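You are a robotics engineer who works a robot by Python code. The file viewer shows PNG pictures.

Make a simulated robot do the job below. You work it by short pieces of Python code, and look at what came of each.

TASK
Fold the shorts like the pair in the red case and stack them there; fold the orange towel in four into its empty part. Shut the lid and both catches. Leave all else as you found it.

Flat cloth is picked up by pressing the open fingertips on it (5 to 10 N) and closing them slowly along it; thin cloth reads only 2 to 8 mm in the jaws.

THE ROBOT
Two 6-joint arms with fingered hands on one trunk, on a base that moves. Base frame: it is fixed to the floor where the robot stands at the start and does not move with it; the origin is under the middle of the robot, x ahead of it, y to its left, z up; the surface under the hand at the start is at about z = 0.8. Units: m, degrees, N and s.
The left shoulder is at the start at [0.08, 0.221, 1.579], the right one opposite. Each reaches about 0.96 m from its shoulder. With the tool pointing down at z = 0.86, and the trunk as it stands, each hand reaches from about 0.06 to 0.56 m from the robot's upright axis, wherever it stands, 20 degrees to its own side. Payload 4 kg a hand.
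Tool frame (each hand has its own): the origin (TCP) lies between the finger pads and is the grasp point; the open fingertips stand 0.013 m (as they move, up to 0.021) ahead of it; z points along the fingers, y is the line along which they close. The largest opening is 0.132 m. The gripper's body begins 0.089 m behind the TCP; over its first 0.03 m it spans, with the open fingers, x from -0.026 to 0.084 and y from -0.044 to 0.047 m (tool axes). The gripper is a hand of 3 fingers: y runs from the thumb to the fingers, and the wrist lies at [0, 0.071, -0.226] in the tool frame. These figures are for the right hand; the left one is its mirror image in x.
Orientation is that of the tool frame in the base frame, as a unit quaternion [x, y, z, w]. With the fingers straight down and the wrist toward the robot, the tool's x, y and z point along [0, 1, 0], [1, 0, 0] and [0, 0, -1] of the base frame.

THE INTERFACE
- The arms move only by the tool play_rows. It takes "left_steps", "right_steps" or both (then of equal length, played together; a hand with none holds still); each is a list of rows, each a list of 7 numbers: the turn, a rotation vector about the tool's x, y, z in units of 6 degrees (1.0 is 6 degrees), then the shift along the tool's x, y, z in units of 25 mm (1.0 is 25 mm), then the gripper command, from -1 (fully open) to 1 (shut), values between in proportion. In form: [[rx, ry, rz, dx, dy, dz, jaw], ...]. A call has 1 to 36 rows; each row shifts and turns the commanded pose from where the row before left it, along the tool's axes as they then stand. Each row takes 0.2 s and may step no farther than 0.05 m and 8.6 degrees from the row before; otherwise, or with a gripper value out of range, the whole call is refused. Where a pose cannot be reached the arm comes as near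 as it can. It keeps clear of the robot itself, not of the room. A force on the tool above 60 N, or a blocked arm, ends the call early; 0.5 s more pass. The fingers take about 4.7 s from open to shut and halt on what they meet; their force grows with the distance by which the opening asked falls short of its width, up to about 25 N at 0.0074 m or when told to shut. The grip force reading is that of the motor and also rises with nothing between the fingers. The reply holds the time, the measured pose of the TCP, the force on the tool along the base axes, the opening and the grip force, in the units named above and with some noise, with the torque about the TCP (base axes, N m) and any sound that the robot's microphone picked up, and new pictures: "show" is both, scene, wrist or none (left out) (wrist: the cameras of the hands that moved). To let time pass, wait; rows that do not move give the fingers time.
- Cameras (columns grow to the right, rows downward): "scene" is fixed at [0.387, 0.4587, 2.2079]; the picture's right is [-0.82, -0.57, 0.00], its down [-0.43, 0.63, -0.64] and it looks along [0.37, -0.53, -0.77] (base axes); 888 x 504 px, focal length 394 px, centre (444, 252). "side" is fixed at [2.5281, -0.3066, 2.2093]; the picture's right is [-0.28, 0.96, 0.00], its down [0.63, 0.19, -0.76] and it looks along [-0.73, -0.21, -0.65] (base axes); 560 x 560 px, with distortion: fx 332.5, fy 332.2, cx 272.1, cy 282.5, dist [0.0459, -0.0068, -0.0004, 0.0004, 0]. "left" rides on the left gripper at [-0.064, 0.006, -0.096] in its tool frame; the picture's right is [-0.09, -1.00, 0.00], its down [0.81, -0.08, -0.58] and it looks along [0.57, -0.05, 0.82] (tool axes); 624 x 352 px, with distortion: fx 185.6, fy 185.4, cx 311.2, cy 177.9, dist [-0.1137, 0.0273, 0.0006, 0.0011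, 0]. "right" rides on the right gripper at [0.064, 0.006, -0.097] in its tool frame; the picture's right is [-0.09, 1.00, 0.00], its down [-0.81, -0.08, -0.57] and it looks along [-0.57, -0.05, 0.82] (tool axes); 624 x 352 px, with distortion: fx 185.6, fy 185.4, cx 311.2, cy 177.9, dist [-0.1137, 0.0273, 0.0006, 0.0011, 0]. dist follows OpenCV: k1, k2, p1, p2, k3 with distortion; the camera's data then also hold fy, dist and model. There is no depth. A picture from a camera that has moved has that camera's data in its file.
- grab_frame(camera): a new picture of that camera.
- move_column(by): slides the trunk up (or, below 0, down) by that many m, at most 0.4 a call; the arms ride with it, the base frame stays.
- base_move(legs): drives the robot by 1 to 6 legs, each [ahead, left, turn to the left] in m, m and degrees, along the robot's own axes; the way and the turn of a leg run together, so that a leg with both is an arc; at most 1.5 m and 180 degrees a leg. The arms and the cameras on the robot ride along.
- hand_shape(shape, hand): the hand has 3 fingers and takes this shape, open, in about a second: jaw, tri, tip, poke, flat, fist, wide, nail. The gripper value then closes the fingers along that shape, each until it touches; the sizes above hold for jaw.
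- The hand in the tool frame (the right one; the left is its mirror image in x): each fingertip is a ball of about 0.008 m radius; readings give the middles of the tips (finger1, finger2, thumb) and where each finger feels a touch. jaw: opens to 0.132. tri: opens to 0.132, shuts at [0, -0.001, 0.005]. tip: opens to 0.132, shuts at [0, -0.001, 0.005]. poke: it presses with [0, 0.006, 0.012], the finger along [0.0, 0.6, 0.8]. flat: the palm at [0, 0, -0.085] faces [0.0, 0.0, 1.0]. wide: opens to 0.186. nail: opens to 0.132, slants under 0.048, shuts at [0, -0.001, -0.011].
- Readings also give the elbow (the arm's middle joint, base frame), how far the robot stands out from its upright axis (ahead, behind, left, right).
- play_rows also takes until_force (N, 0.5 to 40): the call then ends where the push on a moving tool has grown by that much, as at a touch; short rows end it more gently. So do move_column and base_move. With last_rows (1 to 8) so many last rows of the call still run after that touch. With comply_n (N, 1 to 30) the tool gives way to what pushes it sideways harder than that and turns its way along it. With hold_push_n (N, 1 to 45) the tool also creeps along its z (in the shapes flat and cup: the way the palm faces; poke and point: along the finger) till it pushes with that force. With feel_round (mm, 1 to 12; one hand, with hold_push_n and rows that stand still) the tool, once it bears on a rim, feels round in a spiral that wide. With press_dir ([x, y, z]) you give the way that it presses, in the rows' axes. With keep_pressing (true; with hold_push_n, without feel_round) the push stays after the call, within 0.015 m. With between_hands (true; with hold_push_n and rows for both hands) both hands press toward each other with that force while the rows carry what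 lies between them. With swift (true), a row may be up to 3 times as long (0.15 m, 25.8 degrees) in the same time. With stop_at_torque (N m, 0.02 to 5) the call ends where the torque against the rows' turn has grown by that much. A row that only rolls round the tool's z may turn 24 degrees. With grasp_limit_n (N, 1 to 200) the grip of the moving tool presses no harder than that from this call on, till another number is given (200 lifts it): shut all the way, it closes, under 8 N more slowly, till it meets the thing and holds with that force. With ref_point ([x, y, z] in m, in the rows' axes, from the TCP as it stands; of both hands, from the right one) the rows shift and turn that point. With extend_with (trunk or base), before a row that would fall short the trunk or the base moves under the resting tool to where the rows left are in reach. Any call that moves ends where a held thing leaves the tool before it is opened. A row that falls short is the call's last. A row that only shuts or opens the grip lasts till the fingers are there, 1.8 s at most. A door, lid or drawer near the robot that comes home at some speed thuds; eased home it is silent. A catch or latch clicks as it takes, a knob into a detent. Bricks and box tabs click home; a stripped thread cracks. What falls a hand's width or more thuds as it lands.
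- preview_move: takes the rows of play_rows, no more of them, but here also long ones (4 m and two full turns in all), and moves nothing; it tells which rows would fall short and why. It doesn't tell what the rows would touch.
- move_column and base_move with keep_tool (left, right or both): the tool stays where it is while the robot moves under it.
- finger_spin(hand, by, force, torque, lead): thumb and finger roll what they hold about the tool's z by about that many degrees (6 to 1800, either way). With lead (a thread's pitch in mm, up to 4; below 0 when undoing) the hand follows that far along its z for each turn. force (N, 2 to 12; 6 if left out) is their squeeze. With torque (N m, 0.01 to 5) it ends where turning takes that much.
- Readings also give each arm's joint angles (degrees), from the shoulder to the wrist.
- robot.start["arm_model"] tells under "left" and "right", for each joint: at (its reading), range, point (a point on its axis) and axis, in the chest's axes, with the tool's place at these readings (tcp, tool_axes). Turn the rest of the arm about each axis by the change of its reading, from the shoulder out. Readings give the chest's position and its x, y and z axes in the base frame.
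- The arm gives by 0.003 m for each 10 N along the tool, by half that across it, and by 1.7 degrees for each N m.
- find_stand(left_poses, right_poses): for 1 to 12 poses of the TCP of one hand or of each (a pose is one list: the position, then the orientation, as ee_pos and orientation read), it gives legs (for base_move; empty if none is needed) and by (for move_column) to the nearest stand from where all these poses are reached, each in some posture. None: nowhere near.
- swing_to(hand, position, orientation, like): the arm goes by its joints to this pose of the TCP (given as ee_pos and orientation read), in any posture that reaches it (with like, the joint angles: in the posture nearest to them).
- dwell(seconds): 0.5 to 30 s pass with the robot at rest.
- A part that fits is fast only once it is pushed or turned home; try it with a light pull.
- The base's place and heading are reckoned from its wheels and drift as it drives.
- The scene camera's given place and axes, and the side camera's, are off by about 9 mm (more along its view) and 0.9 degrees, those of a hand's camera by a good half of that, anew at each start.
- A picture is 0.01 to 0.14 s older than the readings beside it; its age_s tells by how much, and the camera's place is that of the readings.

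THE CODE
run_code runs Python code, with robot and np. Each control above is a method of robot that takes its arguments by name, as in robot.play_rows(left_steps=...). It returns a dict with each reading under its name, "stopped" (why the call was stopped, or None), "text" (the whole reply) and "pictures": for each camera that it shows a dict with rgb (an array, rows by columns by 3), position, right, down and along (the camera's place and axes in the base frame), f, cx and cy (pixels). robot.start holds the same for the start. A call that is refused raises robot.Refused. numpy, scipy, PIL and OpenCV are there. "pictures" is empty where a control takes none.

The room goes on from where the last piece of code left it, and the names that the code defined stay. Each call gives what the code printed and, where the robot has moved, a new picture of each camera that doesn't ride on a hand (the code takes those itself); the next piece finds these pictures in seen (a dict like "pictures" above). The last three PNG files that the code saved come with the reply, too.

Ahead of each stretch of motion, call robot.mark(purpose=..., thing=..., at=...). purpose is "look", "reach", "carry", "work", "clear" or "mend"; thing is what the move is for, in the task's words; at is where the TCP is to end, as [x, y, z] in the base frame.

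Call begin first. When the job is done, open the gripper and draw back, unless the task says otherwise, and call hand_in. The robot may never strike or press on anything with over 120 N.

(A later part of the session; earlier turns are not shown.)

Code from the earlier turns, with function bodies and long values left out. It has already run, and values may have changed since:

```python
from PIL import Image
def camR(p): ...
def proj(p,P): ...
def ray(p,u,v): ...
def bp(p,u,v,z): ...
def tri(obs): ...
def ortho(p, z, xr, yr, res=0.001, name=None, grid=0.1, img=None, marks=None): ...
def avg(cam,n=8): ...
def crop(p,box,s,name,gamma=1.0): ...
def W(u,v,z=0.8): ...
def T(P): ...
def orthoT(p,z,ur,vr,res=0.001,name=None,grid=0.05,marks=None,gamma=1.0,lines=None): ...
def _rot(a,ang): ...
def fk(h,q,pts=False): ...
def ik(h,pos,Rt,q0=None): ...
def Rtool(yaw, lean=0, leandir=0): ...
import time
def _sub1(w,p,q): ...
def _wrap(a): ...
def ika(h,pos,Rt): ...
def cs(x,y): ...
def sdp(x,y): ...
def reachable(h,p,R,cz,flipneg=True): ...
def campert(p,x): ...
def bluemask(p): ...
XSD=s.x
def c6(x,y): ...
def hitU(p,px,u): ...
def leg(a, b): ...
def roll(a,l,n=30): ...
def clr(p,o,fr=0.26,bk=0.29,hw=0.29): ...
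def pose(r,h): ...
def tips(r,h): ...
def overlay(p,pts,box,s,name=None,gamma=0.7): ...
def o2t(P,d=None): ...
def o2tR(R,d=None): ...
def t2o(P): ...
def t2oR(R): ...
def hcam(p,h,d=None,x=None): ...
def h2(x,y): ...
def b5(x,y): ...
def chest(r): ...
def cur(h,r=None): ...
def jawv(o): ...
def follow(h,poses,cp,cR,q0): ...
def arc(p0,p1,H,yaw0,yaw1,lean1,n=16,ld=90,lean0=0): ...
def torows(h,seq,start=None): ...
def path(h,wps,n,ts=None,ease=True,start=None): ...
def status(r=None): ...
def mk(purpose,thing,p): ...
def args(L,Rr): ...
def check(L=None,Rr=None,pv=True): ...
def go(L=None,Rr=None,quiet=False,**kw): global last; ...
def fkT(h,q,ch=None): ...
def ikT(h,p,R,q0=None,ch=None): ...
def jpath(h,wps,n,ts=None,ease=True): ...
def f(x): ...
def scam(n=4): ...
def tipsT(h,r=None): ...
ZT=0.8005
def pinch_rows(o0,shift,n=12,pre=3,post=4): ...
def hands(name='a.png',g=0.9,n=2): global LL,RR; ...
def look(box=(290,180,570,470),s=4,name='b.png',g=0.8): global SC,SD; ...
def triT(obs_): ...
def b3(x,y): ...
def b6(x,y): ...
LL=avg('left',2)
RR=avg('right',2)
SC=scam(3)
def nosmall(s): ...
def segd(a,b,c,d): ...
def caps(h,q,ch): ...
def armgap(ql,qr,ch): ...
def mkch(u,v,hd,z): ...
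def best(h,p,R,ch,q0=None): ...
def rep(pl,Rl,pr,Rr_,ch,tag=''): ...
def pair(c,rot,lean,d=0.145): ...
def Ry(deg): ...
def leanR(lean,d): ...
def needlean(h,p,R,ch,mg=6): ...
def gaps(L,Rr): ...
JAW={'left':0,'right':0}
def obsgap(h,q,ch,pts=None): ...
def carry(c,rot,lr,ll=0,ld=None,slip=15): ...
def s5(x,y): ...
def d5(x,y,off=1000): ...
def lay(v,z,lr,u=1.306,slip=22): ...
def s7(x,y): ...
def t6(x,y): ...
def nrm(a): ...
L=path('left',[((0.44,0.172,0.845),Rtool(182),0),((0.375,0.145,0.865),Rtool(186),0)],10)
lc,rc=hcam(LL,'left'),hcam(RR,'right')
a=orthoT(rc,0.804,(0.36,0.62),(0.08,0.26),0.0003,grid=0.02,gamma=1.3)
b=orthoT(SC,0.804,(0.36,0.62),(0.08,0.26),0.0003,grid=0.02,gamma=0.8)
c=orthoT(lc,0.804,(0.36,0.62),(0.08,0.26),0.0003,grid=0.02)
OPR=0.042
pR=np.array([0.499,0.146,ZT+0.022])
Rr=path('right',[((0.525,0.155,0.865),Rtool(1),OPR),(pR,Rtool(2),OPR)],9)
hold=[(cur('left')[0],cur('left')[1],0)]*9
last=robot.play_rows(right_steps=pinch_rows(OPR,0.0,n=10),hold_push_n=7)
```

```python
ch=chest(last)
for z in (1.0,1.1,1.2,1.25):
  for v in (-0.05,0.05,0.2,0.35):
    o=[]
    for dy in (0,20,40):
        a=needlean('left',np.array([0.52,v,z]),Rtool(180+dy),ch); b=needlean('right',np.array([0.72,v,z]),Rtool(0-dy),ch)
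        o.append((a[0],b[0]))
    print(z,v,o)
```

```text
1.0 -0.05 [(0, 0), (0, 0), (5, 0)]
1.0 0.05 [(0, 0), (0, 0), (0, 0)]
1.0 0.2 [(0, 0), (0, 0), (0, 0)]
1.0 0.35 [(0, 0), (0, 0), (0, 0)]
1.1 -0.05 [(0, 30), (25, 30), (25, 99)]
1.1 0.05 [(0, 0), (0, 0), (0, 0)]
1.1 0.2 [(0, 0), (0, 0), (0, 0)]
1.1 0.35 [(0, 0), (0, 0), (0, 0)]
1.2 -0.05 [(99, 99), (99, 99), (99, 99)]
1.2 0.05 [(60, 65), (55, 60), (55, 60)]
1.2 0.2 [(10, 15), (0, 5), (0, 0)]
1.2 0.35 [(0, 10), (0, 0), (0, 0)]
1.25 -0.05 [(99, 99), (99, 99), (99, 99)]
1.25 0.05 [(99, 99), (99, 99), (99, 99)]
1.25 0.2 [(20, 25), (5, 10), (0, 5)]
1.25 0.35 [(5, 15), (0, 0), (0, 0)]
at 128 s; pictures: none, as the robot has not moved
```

```python
L=path('left',[((0.42,0.165,0.92),Rtool(186),0),((0.5,0.22,1.08),Rtool(190),0),((0.545,0.26,1.18),Rtool(192,3,90),0)],20,ts=[0.28,0.7,1])
Rr=path('right',[((0.56,0.165,0.915),Rtool(-2),0),((0.655,0.22,1.08),Rtool(-8),0),((0.71,0.26,1.18),Rtool(-12,8,90),0)],20,ts=[0.28,0.7,1])
check(L,Rr); print(gaps(L,Rr))
mk('work','the orange towel',L[-1][0])
go(L,Rr)
time.sleep(1.0)
def look2(box=(380,270,580,470),s=5,sb=(350,200,470,320),name='b.png'):
    global SC,SD
    SC=scam(1); SD=campert(avg('side',1),XSD)
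    a=crop(SC,box,s,'tmp.jpg',0.8); b=crop(SD,sb,7,'tmp.jpg',1.0)
    H=max(a.shape[0],b.shape[0]); o=np.zeros((H,a.shape[1]+b.shape[1],3),np.uint8); o[:a.shape[0],:a.shape[1]]=a; o[:b.shape[0],a.shape[1]:]=b
    Image.fromarray(o).save(name)
look2(); hands(g=1.0,n=1)
```

```text
left margin [33, 33, 32, 32, 31, 31, 30, 29, 27, 26, 24, 22, 20, 19, 18, 17, 17, 16, 15, 15] maxstep mm 31 deg 0.7 dq 5.0 qend [ -16.   19.    0.  106.   35. -100.  129.]
right margin [51, 56, 60, 56, 53, 49, 45, 41, 37, 33, 29, 25, 21, 19, 17, 16, 15, 14, 13, 12] maxstep mm 31 deg 1.6 dq 5.0 qend [  -2.   12.    0.  116.   39. -103.  121.]
every row is in reach
[25, 28, 30, 33, 36, 39, 42, 44, 47, 49, 51, 53, 55, 57, 59, 61, 63, 64, 65, 66]
t=133.0 stopped=None
left T[0.5463 0.2612 1.1795] y[-0.98 -0.21 -0.  ] z[-0.01  0.05 -1.  ] F[0.1 0.3 0.1] open 0.0115 gf 25.3 q[-16.5, 18.4, 0.0, 106.8, 34.9, -100.2, 129.2]
right T[0.7094 0.2602 1.1785] y[ 0.98 -0.2  -0.02] z[ 0.    0.13 -0.99] F[-0.  -0.2 -0.8] open 0.0112 gf 24.8 q[-2.0, 11.3, 0.0, 116.3, 38.6, -103.3, 120.8]
left joints allow a turn about the tool's z of: [20.0, -50.0]
right joints allow a turn about the tool's z of: [50.0, -20.0]
at 134 s; pictures: scene, side, b.png, a.png
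```

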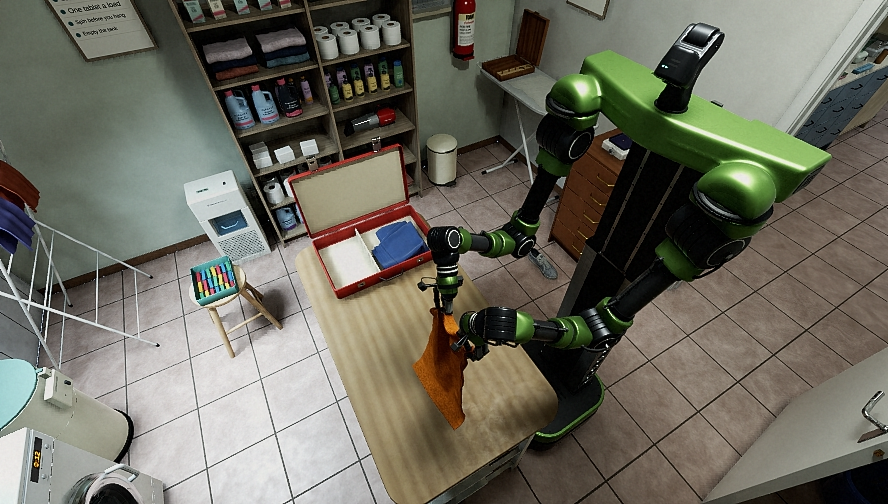

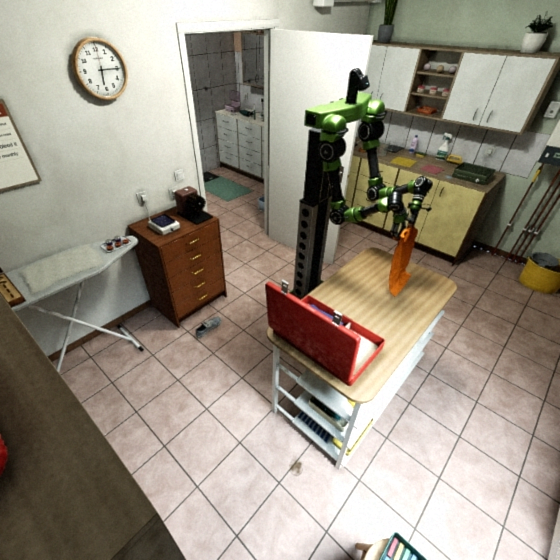

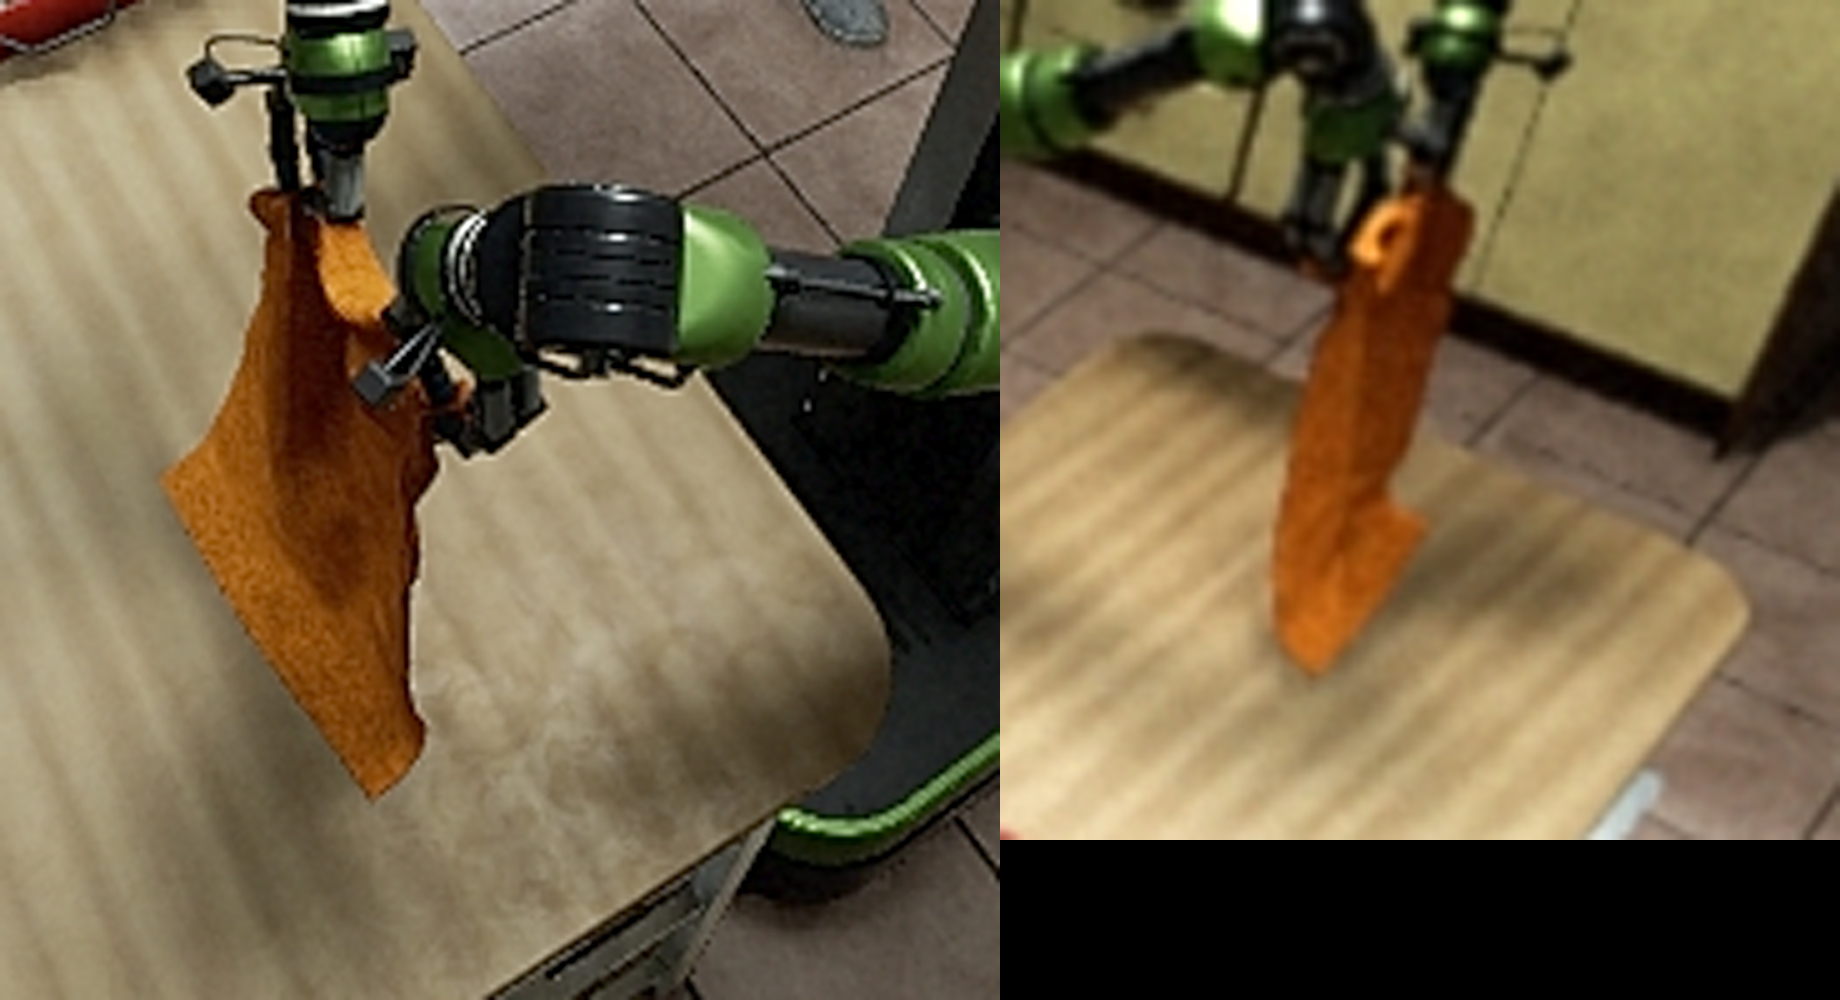

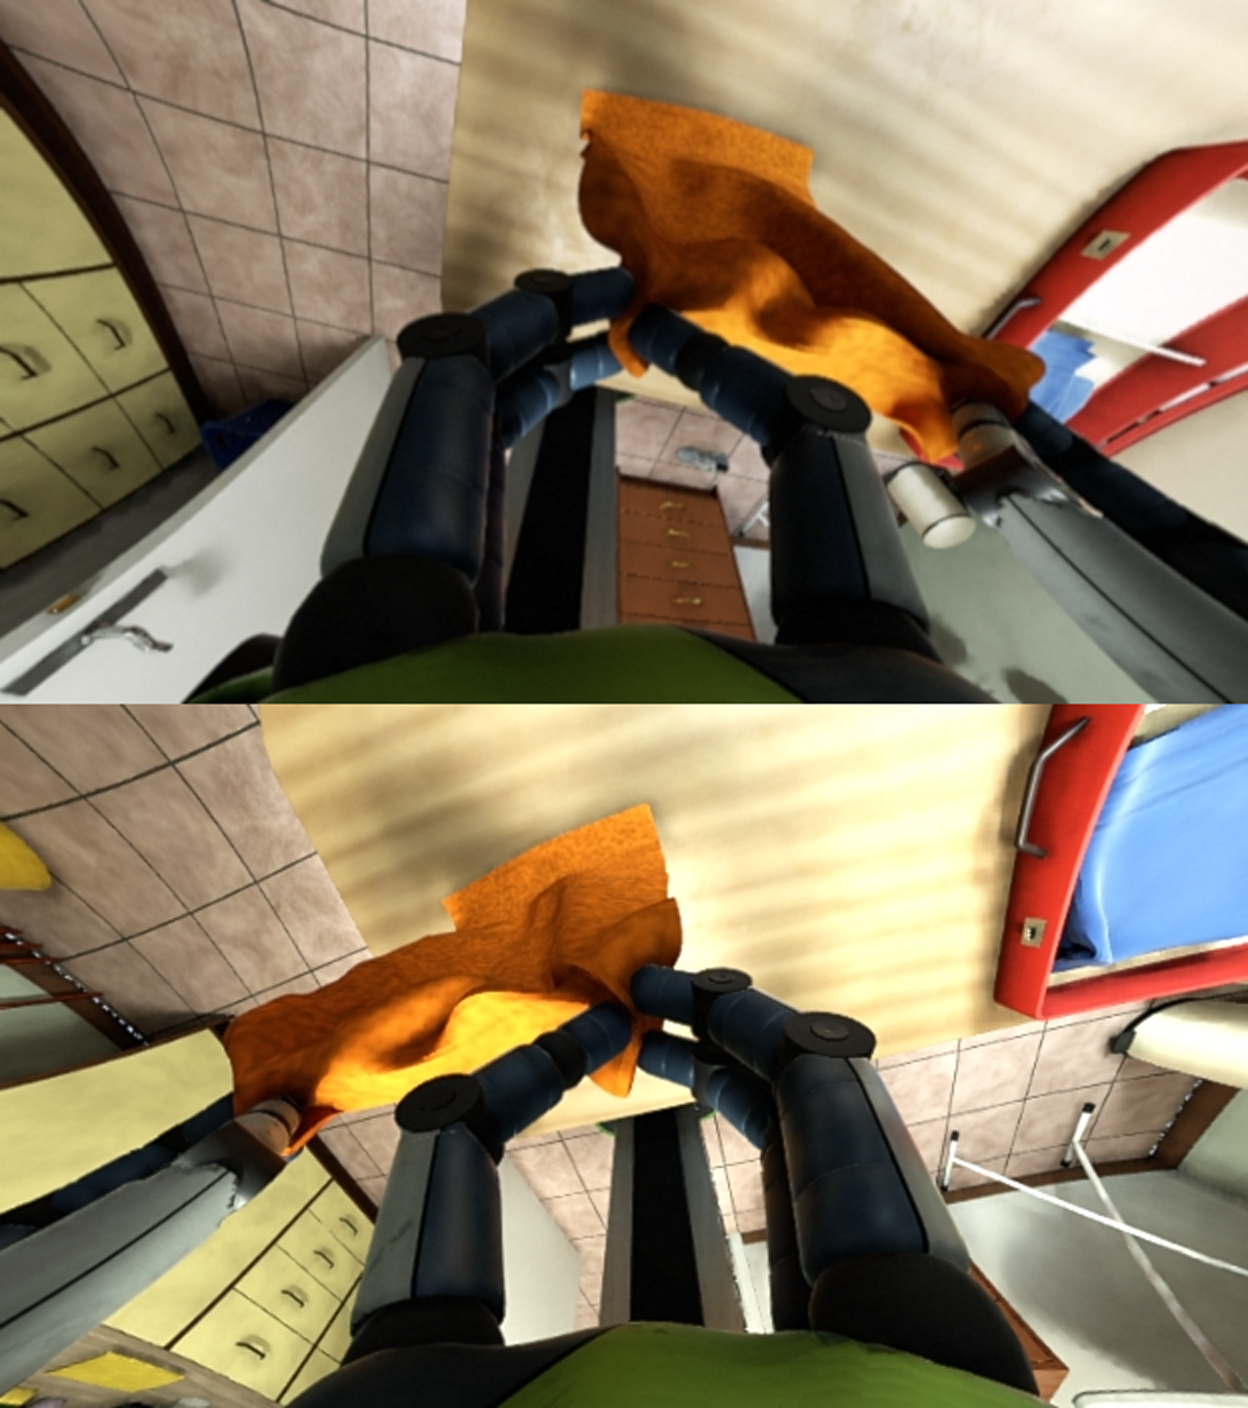

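```python
lc,rc=hcam(LL,'left'),hcam(RR,'right')
def u5(x,y): return (380+x/5-.4,270+y/5-.4)
def e7(x,y): return (350+(x-1000)/7-.43,200+y/7-.43)
Q,e=triT([(lc,*h2(585,89)),(rc,*h2(443,901)),(SC,*u5(371,800)),(SD,*e7(1428,523))]); print('Q',Q,e)
N,e=triT([(lc,*h2(813,151)),(rc,*h2(648,803)),(SC,*u5(161,480)),(SD,*e7(1317,678))]); print('N',N,e, np.linalg.norm(Q-N))
print(T(bp(SC,*u5(371,800),0.804)),T(bp(SC,*u5(161,480),0.804)),T(bp(SC,*u5(425,740),0.81)))
orthoT(SC,0.804,(0.35,0.95),(0.0,0.6),0.0007,'a.png',gamma=0.7)
```

```text
Q [0.4788 0.347  0.7958] [0.0024 0.0029 0.0033 0.0028]
N [0.7544 0.3695 0.7948] [0.0013 0.0018 0.0038 0.0024] 0.27651873354259376
[0.47997924 0.34950703 0.804     ] [0.7539208  0.36861413 0.804     ] [0.4934232  0.29831811 0.81      ]
at 134 s; pictures: a.png
```

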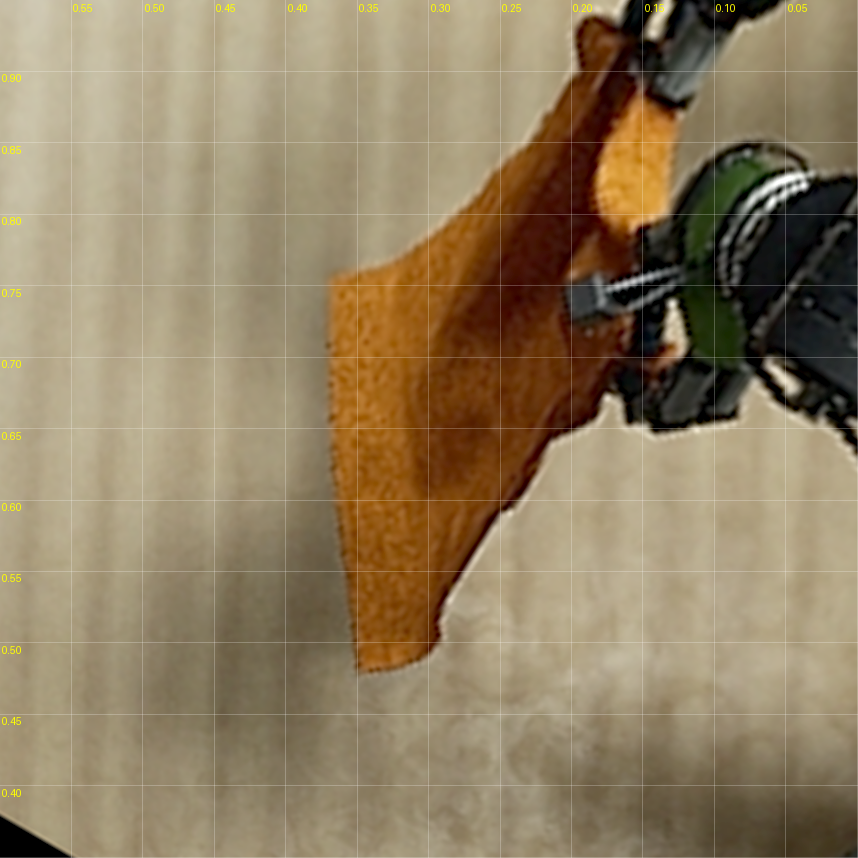

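```python
UC=0.69
def two(v,z,d,lean,yo,uc=None,dv=0):
    uc=UC if uc is None else uc
    return (np.array([uc-d/2,v-dv/2,z]),Rtool(180+yo,lean,90),0),(np.array([uc+d/2,v+dv/2,z]),Rtool(-yo,lean,90),0)
for v,z,l,yo in ((0.19,1.275,25,20),(0.19,1.275,20,30),(0.17,1.275,30,25),(0.21,1.275,20,25)):
    a,b=two(v,z,0.186,l,yo); rep(a[0],a[1],b[0],b[1],chest(last),str((v,z,l,yo)))
ch2=mkch(*chest(last)[0][:2],91.9,1.5)
for v,z,l,yo in ((0.5,1.0,25,5),(0.48,1.0,25,5),(0.48,1.0,15,10),(0.245,0.83,0,0),(0.245,0.83,20,0)):
    a,b=two(v,z,0.186,l,yo); rep(a[0],a[1],b[0],b[1],ch2,str((v,z,l,yo)))
```

```text
(0.19, 1.275, 25, 20) 12 2 0.089 [-32.   8.   0. 135.  16. -92. 139.] [  11.    1.    0.  145.   44. -105.  121.]
(0.19, 1.275, 20, 30) 13 3 0.093 [-32.  10.   0. 134.  12. -92. 149.] [   9.    2.    0.  144.   40. -104.  132.]
(0.17, 1.275, 30, 25) 7 -3 0.091 [-36.   2.   0. 140.   8. -84. 142.] [ 12.  -8.   0. 150.  43. -96. 119.]
(0.21, 1.275, 20, 25) 17 7 0.091 [-30.  13.   0. 130.  16. -94. 144.] [   9.    6.    0.  140.   42. -106.  128.]
(0.5, 1.0, 25, 5) 41 42 0.086 [-16.  44.   0.  43.  39. -56.  87.] [  6.  36.   0.  58.  44. -73.  76.]
(0.48, 1.0, 25, 5) 50 40 0.086 [-17.  39.   0.  52.  38. -59.  90.] [  6.  32.   0.  65.  43. -75.  78.]
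(0.48, 1.0, 15, 10) 39 37 0.087 [-16.  46.   0.  41.  38. -61.  98.] [  6.  38.   0.  56.  42. -78.  88.]
(0.245, 0.83, 0, 0) 45 27 0.086 [-21.  17.   0.  62.  40. -70.  98.] [  7.  11.   0.  72.  40. -88.  81.]
(0.245, 0.83, 20, 0) 61 41 0.086 [-24.   6.   0.  76.  38. -54.  90.] [  9.  -1.   0.  84.  44. -74.  66.]
at 134 s; pictures: none, as the robot has not moved
```

```python
UC=0.68
a,b=two(0.205,1.274,0.185,20,24)
L=path('left',[a],10); Rr=path('right',[b],10); check(L,Rr)
t=robot.preview_move(**args(L,Rr))['text']; assert t.startswith('every')
mk('work','the orange towel',a[0])
go(L,Rr); time.sleep(1.5); look2((380,250,580,450)); hands(g=1.0,n=1)
```

```text
left margin [15, 16, 16, 17, 18, 19, 19, 18, 16, 15] maxstep mm 15 deg 2.7 dq 3.0 qend [-29.  12.   0. 132.  18. -95. 143.]
right margin [12, 12, 11, 11, 11, 10, 10, 9, 7, 6] maxstep mm 16 deg 2.2 dq 3.0 qend [   8.    5.    0.  141.   41. -106.  128.]
every row is in reach
t=136.0 stopped=None
left T[0.5874 0.2033 1.2747] y[-0.92 -0.38 -0.14] z[ 0.    0.34 -0.94] F[ 0.7  0.3 -0.9] open 0.0109 gf 25.1 q[-28.8, 11.5, 0.0, 132.4, 18.0, -95.1, 143.0]
right T[0.7724 0.2042 1.2737] y[ 0.91 -0.38 -0.14] z[-0.    0.34 -0.94] F[-1.5  0.3 -1.2] open 0.0109 gf 24.8 q[7.9, 4.7, 0.0, 141.6, 41.1, -105.7, 128.3]
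left joints allow a turn about the tool's z of: [30.0, -30.0]
right joints allow a turn about the tool's z of: [50.0, -10.0]
at 138 s; pictures: scene, side, b.png, a.png
```

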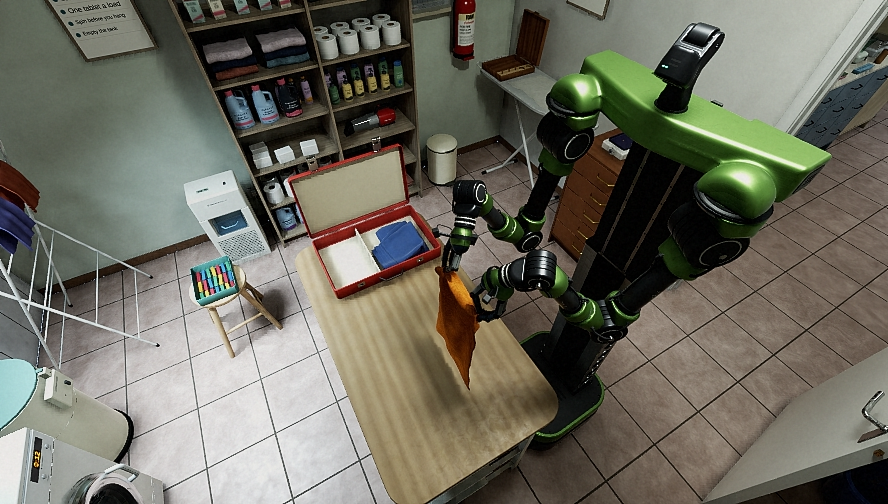

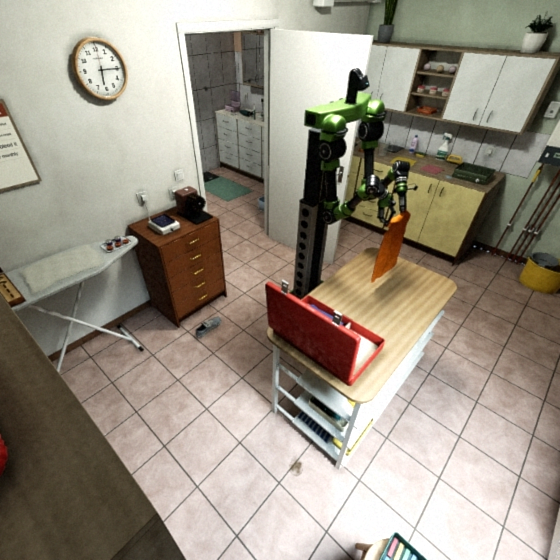

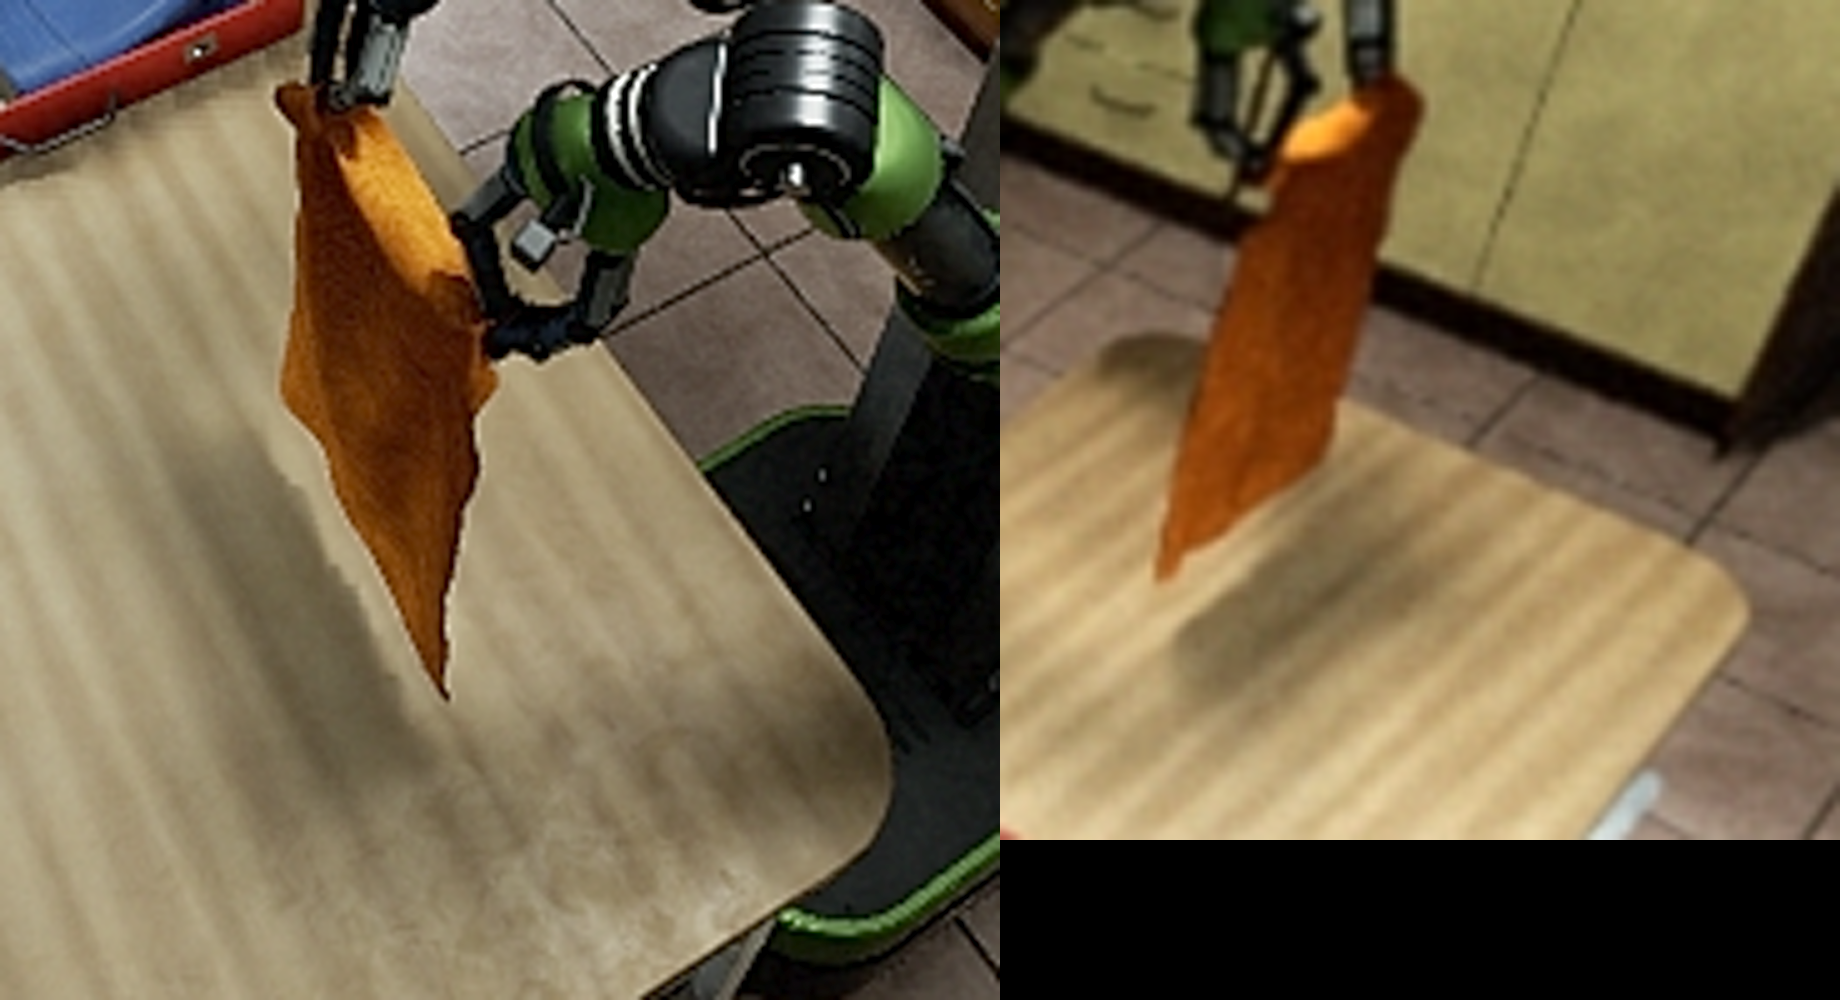

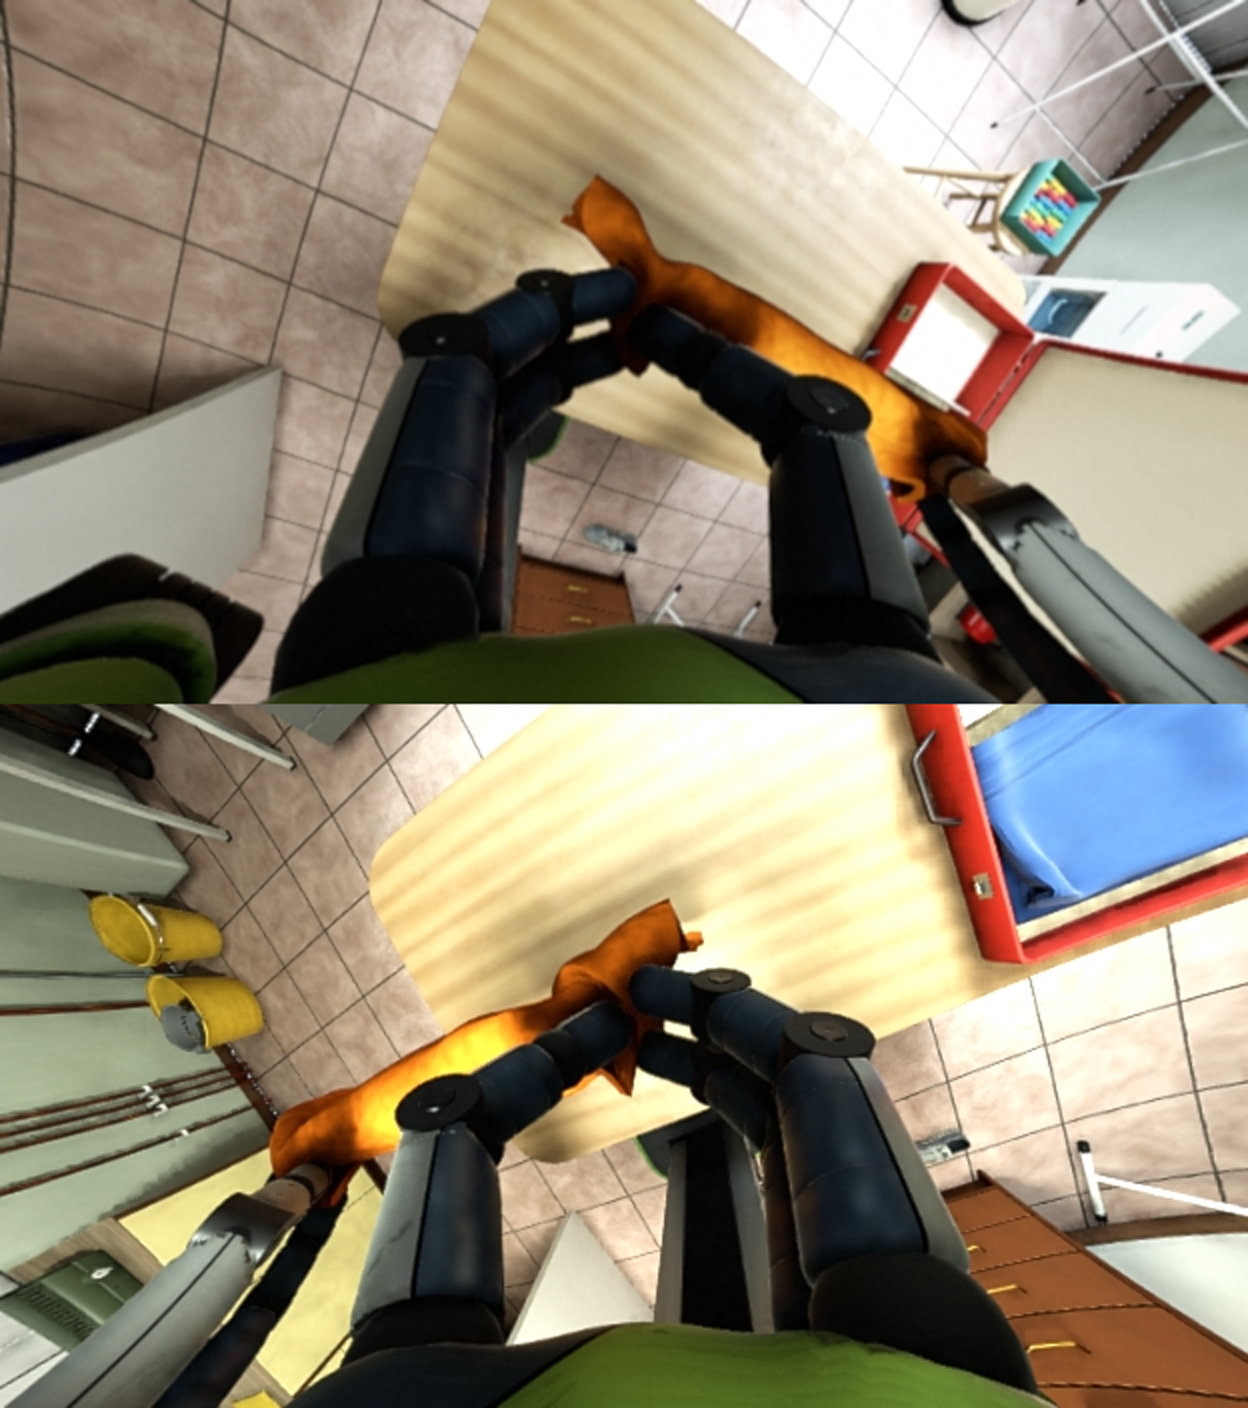

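```python
def u5b(x,y): return (380+x/5-.4,250+y/5-.4)
print(triT([(SC,*u5b(447,700)),(SD,*e7(1325,457))]),triT([(SC,*u5b(282,397)),(SD,*e7(1163,582))]))
kf=[two(0.25,1.235,0.185,18,20),two(0.35,1.175,0.185,16,14),two(0.47,1.085,0.185,22,8)]
L=path('left',[k[0] for k in kf],20); Rr=path('right',[k[1] for k in kf],20); check(L,Rr)
```

```text
(array([0.5498, 0.2534, 0.8674]), array([0.0059, 0.0059])) (array([0.8125, 0.2334, 0.864 ]), array([0.0033, 0.0033]))
left margin [17, 19, 21, 24, 25, 26, 28, 29, 30, 32, 33, 36, 39, 41, 44, 46, 48, 50, 52, 52] maxstep mm 21 deg 1.2 dq 5.0 qend [-17.  38.   0.  54.  37. -61.  95.]
right margin [8, 10, 11, 12, 13, 14, 15, 16, 18, 19, 21, 23, 25, 28, 30, 32, 34, 36, 37, 39] maxstep mm 21 deg 1.2 dq 5.0 qend [  6.  31.   0.  67.  42. -76.  84.]
every row is in reach
at 138 s; pictures: scene, side
```

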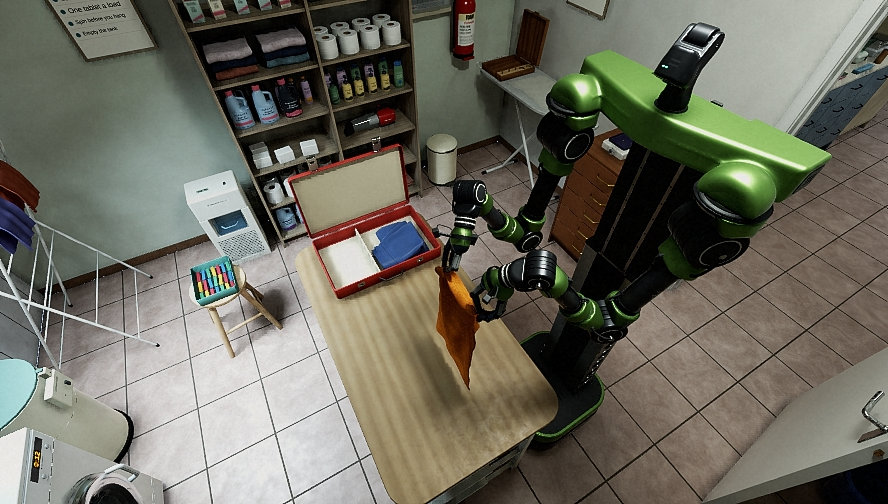

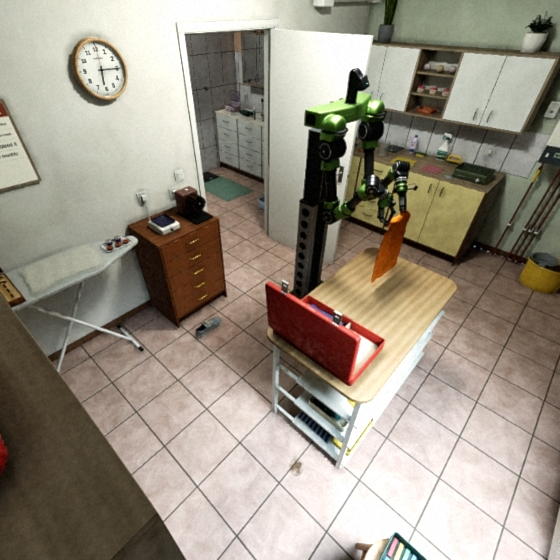

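```python
kf=[two(0.17,1.222,0.185,16,22),two(0.225,1.185,0.185,14,18),two(0.34,1.10,0.185,22,12),two(0.475,0.975,0.185,44,5)]
L=path('left',[k[0] for k in kf],30); Rr=path('right',[k[1] for k in kf],30); check(L,Rr)
t=robot.preview_move(**args(L,Rr))['text']; assert t.startswith('every')
mk('work','the orange towel',L[-1][0])
go(L,Rr); time.sleep(0.5); look2((350,270,550,470)); hands(g=1.0,n=1)
orthoT(SC,0.804,(0.45,0.95),(0.1,0.6),0.0007,'c.png',gamma=0.7)
```

```text
left margin [14, 14, 14, 14, 15, 16, 18, 21, 25, 28, 30, 32, 35, 37, 40, 42, 45, 48, 52, 56, 59, 63, 66, 63, 58, 53, 48, 43, 38, 32] maxstep mm 20 deg 2.3 dq 8.0 qend [-18.  34.   0.  34.  66. -30.  45.]
right margin [5, 5, 5, 5, 6, 7, 9, 13, 14, 15, 17, 19, 21, 24, 26, 29, 31, 34, 38, 41, 44, 47, 50, 53, 56, 58, 60, 57, 53, 50] maxstep mm 20 deg 2.3 dq 4.0 qend [  6.  24.   0.  52.  62. -50.  43.]
every row is in reach
t=145.0 stopped=None
left T[0.5871 0.4775 0.9741] y[-1.   -0.07 -0.06] z[-0.    0.7  -0.72] F[0.9 0.4 0.2] open 0.0080 gf 24.7 q[-18.3, 33.0, 0.0, 36.3, 65.0, -30.4, 46.9]
right T[0.775  0.4764 0.9742] y[ 1.   -0.07 -0.06] z[ 0.01  0.69 -0.72] F[-3.3  0.7 -1. ] open 0.0101 gf 24.7 q[6.4, 22.7, 0.0, 53.6, 61.0, -50.3, 43.9]
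left joints allow a turn about the tool's z of: [60.0, -30.0]
right joints allow a turn about the tool's z of: [60.0, -270.0]
at 145 s; pictures: scene, side, b.png, a.png, c.png
```

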